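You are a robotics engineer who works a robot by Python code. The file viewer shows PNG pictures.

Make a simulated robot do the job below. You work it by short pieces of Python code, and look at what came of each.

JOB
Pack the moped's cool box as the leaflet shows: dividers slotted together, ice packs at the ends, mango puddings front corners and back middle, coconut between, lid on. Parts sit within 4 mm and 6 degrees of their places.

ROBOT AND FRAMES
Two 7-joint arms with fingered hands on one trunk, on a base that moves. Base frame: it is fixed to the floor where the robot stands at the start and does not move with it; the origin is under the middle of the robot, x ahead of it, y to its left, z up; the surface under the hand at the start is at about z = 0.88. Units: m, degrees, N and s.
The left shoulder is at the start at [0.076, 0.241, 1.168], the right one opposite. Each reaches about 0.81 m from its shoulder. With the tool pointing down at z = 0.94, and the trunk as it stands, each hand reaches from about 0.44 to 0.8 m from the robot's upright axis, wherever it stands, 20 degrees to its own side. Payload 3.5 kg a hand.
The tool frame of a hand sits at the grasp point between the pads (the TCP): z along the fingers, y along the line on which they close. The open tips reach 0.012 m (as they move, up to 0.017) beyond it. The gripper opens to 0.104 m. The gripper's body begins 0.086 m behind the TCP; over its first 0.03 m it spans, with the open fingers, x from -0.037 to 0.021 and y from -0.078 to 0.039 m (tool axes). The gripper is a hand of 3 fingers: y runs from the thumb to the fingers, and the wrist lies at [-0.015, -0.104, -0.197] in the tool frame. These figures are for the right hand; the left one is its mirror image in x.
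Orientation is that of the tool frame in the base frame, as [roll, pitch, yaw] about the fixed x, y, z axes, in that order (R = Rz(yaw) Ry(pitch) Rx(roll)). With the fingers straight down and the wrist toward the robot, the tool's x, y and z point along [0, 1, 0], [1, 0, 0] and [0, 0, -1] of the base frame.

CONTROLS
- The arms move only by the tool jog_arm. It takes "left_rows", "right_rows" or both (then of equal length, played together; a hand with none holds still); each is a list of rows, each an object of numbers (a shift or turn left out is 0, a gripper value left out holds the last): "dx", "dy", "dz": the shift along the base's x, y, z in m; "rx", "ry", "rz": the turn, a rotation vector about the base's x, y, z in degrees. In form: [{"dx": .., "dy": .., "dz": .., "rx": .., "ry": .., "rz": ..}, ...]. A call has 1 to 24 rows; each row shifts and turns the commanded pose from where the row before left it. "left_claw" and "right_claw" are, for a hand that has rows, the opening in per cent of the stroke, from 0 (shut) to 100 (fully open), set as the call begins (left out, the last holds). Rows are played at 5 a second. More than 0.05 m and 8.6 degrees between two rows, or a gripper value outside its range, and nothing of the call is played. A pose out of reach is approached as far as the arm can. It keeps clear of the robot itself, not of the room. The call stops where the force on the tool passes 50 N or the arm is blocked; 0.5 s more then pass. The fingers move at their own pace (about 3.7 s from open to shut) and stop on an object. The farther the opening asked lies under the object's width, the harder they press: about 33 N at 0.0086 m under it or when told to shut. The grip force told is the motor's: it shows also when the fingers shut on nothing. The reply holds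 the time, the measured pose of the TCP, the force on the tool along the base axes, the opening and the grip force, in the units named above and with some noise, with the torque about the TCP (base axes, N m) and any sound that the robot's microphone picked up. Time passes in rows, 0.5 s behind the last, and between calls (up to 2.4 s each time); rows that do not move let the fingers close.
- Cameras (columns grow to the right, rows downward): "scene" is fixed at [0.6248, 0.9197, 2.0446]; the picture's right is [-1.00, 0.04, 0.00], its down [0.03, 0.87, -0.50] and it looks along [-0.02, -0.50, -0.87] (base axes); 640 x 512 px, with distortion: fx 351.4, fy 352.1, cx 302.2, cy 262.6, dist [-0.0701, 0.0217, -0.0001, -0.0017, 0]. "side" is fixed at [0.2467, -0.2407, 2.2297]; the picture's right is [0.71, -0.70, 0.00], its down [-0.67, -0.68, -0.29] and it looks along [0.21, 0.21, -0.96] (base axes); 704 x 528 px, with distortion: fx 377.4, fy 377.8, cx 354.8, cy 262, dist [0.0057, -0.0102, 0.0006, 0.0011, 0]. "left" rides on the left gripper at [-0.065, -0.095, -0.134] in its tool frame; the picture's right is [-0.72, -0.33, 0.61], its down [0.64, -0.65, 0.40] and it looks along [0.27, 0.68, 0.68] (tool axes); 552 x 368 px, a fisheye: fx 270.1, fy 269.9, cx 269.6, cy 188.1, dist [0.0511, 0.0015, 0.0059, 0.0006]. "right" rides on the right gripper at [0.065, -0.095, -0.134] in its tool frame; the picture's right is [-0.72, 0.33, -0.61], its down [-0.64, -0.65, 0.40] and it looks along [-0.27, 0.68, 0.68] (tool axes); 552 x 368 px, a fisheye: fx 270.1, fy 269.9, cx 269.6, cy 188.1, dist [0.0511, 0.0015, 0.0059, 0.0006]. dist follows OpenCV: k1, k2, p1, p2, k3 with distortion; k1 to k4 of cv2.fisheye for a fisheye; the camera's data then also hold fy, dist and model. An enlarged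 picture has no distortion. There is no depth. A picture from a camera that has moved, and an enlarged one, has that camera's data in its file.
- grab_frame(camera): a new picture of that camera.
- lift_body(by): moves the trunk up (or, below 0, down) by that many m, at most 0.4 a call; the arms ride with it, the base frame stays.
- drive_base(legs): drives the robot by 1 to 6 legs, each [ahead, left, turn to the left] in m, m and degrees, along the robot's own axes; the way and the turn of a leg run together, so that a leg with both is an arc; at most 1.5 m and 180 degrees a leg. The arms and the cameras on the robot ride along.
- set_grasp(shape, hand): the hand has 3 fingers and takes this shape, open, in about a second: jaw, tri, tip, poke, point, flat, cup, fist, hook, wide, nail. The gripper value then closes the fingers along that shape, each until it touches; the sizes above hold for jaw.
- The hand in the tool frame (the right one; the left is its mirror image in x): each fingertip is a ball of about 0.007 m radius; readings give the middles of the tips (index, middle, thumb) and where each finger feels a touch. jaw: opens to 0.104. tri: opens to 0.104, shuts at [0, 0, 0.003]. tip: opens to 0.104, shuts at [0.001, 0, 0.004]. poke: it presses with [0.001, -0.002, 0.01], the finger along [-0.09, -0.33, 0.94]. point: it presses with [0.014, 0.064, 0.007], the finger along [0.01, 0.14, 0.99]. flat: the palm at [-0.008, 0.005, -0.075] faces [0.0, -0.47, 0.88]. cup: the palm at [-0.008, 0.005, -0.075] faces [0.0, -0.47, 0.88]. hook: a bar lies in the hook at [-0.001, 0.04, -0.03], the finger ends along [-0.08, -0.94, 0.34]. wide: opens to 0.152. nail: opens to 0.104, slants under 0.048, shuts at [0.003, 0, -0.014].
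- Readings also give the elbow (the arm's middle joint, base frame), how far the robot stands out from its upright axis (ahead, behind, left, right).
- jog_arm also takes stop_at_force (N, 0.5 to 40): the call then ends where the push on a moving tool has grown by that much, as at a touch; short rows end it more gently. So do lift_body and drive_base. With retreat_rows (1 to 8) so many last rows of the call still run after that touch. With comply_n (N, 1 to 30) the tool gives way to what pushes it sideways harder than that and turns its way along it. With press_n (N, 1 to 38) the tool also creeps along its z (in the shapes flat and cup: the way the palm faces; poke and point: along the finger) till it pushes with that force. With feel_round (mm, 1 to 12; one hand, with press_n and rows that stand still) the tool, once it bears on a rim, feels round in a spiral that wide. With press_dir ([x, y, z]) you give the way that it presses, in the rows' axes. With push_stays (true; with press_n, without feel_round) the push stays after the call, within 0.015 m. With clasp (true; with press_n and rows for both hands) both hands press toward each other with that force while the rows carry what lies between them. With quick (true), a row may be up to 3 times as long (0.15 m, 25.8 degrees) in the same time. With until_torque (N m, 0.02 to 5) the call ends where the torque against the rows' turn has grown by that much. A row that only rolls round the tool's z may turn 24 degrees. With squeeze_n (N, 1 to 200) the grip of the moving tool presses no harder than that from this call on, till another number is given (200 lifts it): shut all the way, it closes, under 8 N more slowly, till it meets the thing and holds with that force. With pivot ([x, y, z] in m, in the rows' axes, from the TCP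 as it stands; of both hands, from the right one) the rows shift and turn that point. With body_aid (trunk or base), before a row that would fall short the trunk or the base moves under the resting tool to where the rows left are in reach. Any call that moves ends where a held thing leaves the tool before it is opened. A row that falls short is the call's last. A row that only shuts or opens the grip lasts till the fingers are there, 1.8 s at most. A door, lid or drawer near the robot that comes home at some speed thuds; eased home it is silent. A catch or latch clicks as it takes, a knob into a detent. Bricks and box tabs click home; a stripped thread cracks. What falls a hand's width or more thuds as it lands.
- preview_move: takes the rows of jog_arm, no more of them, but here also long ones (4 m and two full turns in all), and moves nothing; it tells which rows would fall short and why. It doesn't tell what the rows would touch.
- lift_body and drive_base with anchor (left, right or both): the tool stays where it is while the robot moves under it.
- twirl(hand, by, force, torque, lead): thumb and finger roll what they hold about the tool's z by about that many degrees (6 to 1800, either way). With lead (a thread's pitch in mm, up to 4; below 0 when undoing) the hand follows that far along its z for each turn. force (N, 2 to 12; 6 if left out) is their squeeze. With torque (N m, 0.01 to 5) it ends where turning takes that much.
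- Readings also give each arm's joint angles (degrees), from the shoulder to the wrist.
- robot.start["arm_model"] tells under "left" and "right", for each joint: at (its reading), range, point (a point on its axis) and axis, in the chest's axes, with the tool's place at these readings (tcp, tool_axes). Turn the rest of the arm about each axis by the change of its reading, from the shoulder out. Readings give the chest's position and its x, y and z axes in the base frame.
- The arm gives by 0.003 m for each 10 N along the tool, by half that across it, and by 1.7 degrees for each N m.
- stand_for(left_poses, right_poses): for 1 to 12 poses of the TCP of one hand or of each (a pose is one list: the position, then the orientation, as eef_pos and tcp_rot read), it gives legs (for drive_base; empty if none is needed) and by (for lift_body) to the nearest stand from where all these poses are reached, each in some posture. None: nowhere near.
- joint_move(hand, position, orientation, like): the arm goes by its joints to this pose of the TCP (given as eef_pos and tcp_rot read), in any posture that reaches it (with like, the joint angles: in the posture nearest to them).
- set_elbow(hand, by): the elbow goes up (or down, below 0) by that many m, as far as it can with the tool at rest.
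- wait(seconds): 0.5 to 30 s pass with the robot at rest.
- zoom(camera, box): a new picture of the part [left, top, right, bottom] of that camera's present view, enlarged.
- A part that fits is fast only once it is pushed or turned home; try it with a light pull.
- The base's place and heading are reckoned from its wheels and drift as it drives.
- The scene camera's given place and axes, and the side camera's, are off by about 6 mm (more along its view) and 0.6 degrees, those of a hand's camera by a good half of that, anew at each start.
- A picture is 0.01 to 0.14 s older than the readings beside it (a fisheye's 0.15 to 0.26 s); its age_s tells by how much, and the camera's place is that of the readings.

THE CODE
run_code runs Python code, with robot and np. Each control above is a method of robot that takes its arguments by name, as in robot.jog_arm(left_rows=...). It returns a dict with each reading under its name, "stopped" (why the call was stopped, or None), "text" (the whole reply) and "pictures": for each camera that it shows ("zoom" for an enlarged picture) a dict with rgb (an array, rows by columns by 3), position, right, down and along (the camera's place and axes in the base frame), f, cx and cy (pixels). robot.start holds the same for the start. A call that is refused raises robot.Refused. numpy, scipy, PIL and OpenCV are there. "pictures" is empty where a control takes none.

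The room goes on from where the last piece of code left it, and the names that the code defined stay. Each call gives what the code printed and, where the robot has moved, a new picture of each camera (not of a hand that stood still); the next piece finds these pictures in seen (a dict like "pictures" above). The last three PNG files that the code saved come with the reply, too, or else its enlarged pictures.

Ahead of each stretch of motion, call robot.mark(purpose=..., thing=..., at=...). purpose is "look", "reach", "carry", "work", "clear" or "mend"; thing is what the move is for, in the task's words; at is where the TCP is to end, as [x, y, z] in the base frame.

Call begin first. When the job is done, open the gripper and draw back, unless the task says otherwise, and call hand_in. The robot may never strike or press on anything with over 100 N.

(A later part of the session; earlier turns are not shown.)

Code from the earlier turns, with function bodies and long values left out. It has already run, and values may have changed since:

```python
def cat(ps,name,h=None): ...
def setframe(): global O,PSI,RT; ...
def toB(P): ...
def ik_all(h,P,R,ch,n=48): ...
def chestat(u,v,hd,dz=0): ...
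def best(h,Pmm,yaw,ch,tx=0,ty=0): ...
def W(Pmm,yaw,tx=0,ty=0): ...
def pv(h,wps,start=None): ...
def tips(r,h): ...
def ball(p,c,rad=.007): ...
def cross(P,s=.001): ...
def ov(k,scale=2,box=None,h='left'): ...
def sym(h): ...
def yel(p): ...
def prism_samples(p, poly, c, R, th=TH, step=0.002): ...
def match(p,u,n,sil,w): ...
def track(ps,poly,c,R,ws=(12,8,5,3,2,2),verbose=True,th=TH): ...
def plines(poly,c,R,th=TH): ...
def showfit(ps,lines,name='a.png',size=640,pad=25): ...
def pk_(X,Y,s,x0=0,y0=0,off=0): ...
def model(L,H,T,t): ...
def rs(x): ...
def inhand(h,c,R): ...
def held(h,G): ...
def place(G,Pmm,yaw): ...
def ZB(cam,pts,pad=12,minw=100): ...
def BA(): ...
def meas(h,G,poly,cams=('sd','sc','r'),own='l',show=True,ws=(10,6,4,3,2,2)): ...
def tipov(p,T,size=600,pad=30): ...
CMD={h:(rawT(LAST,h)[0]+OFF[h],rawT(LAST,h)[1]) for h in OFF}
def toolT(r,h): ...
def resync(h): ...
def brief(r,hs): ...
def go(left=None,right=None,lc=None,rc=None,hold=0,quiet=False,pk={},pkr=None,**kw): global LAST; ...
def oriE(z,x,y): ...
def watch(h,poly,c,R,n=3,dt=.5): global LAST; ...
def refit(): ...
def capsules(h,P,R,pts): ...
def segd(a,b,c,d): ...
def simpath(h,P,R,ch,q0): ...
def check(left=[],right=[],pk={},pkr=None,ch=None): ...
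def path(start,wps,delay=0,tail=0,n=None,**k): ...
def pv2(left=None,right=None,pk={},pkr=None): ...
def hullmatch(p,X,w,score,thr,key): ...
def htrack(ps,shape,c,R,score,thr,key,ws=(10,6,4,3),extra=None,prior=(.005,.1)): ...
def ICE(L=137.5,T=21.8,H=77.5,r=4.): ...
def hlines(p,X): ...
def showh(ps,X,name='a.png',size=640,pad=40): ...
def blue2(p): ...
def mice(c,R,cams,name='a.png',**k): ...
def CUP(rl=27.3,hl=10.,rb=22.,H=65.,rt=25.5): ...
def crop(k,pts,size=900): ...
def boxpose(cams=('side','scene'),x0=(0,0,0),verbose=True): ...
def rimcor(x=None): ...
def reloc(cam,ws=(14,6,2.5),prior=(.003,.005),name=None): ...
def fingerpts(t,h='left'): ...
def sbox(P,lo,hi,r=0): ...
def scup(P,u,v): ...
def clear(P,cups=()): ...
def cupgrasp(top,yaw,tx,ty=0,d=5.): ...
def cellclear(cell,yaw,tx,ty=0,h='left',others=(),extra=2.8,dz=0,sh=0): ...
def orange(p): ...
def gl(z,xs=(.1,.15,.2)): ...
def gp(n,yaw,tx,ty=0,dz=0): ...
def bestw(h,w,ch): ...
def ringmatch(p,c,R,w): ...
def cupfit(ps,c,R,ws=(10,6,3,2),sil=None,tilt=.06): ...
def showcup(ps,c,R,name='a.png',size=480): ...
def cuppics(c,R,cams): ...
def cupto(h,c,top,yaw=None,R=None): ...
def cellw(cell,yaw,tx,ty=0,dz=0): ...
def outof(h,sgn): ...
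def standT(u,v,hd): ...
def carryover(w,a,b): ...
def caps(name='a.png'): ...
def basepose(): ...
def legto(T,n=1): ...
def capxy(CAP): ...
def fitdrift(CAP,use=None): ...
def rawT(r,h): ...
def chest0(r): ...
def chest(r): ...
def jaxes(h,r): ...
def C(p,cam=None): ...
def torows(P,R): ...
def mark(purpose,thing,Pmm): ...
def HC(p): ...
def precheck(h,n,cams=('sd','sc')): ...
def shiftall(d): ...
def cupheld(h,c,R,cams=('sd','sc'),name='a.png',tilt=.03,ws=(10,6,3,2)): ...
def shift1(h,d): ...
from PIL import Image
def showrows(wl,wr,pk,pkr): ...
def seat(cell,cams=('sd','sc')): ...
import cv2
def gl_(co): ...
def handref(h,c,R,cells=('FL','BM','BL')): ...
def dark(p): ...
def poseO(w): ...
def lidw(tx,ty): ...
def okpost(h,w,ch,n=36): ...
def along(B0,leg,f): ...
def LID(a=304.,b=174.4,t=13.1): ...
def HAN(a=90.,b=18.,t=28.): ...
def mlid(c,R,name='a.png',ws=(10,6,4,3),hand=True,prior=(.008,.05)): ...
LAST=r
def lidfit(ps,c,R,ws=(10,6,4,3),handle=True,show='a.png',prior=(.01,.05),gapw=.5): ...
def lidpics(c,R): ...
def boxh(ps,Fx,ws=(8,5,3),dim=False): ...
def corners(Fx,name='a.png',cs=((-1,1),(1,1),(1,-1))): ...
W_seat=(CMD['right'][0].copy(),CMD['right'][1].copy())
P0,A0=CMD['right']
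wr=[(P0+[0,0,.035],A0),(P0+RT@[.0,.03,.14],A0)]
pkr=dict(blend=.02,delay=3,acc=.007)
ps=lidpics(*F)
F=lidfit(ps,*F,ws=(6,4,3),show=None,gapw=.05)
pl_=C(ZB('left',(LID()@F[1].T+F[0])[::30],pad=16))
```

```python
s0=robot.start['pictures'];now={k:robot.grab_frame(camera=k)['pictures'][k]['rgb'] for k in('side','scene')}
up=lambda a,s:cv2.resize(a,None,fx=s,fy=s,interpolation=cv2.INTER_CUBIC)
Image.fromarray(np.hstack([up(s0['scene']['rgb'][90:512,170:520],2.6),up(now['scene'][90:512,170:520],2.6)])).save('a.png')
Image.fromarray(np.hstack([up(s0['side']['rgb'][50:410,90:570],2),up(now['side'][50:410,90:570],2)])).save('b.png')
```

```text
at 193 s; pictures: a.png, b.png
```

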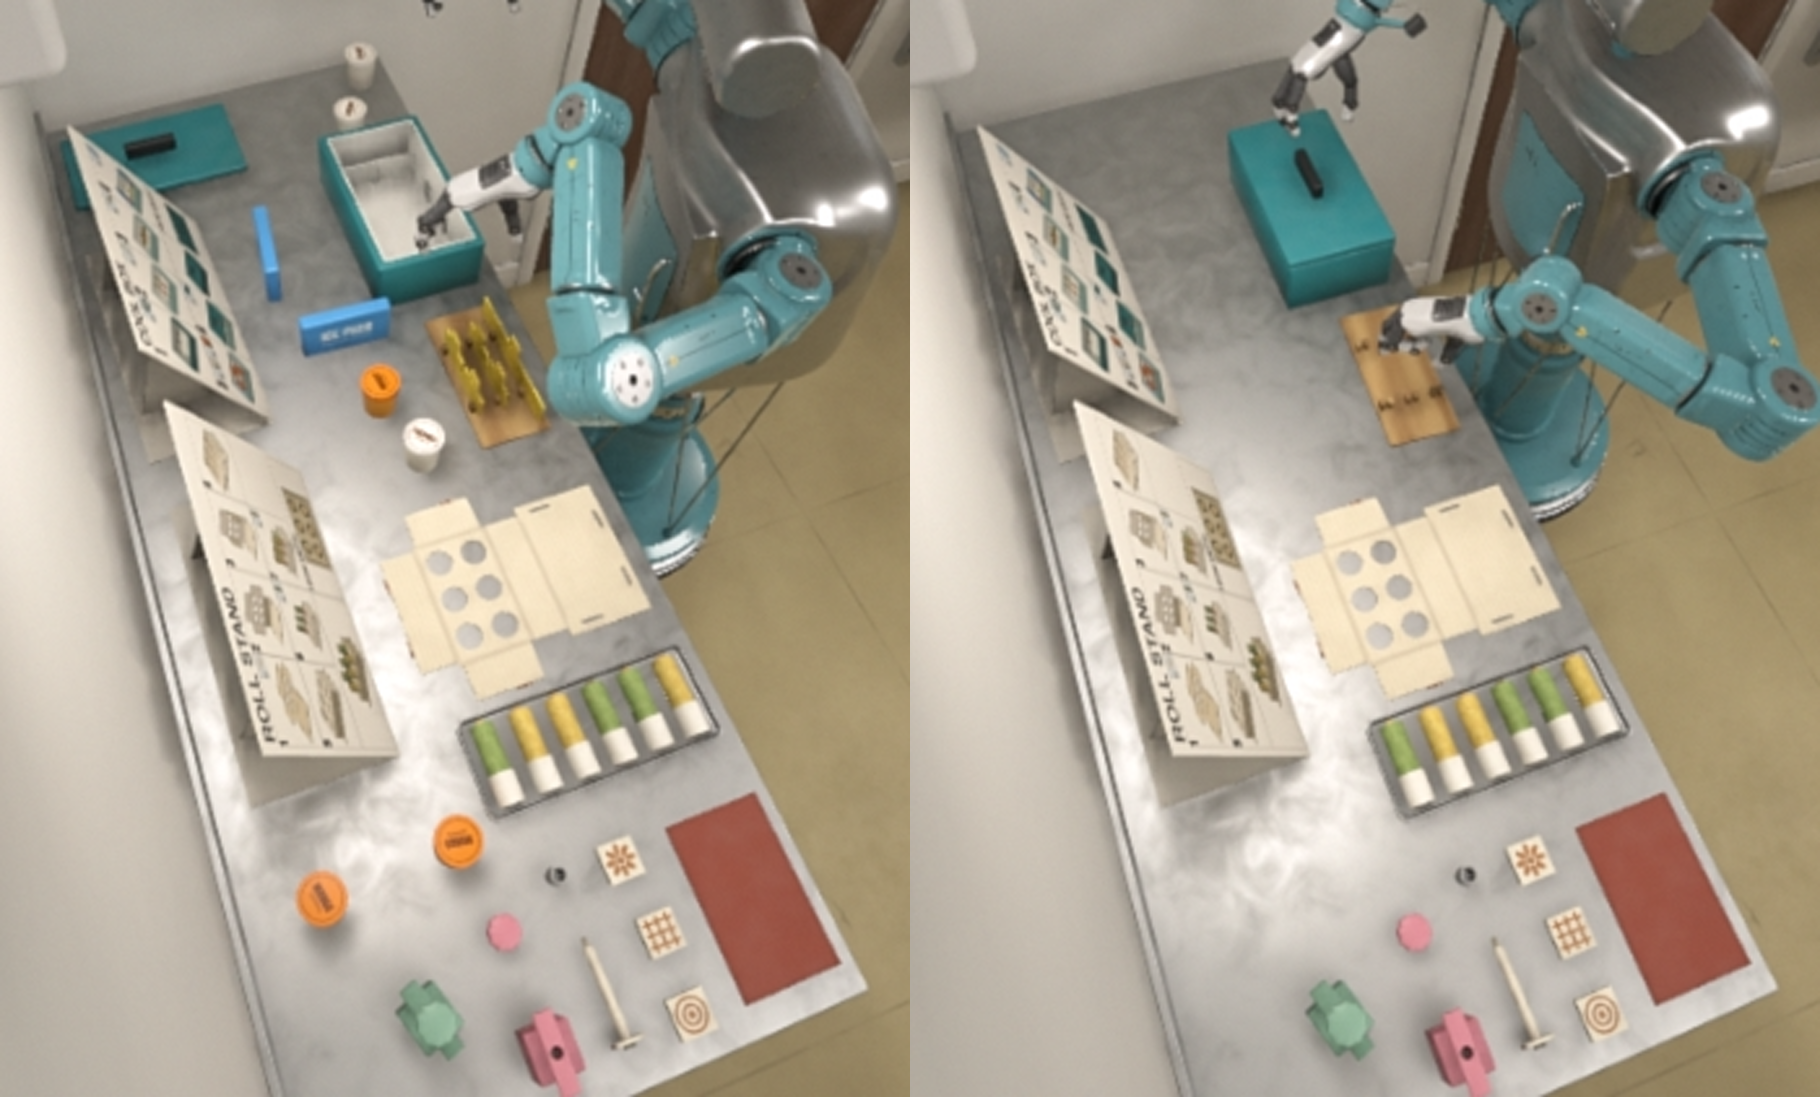

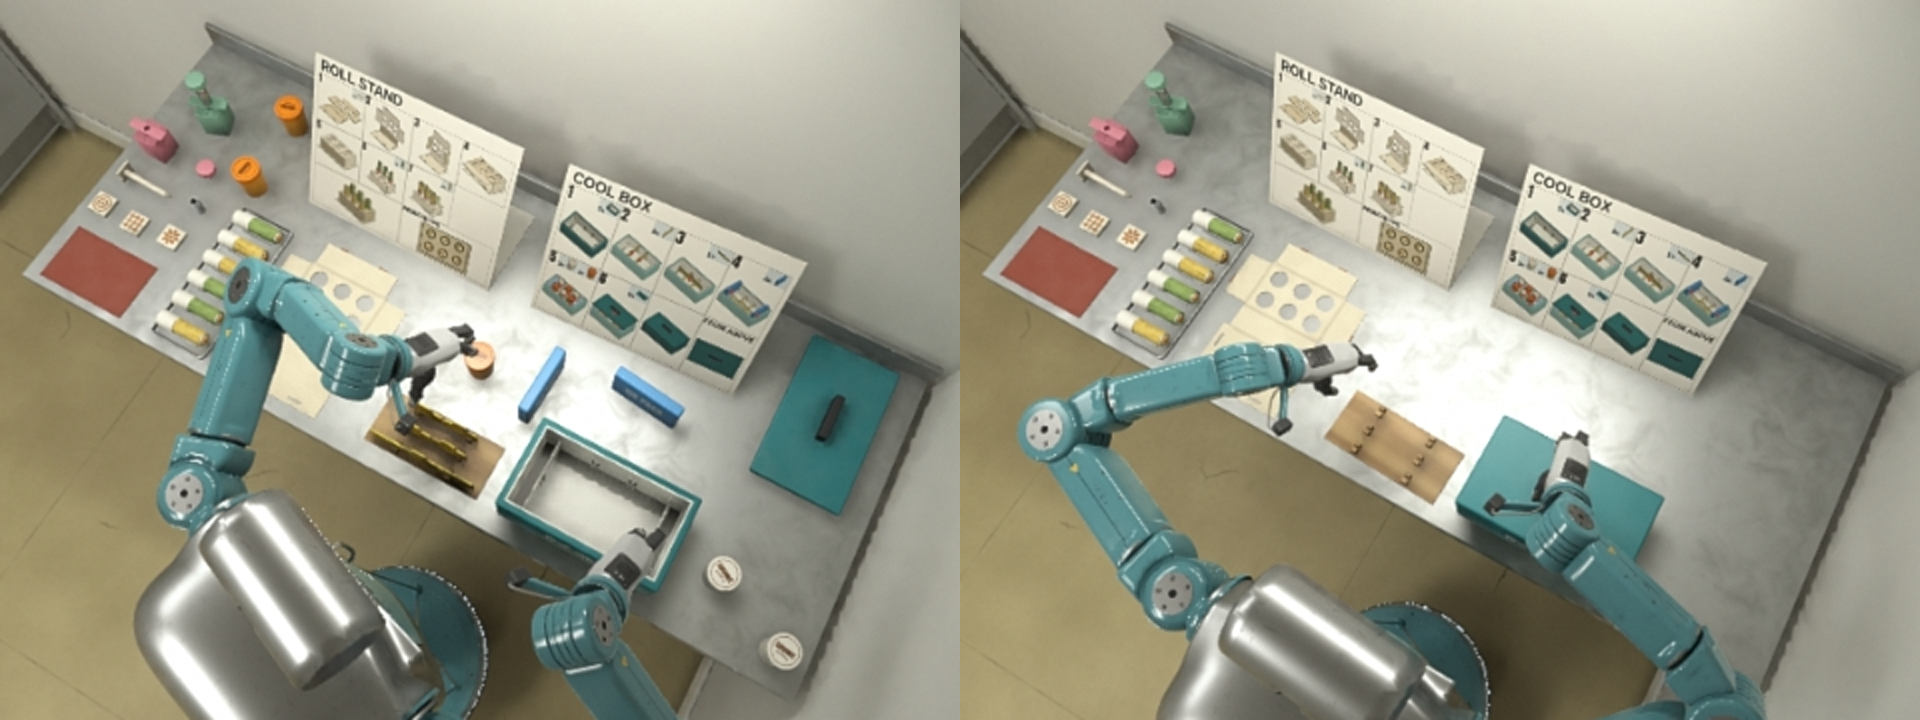

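Request:
hand_in()

```text
Handed in.
```

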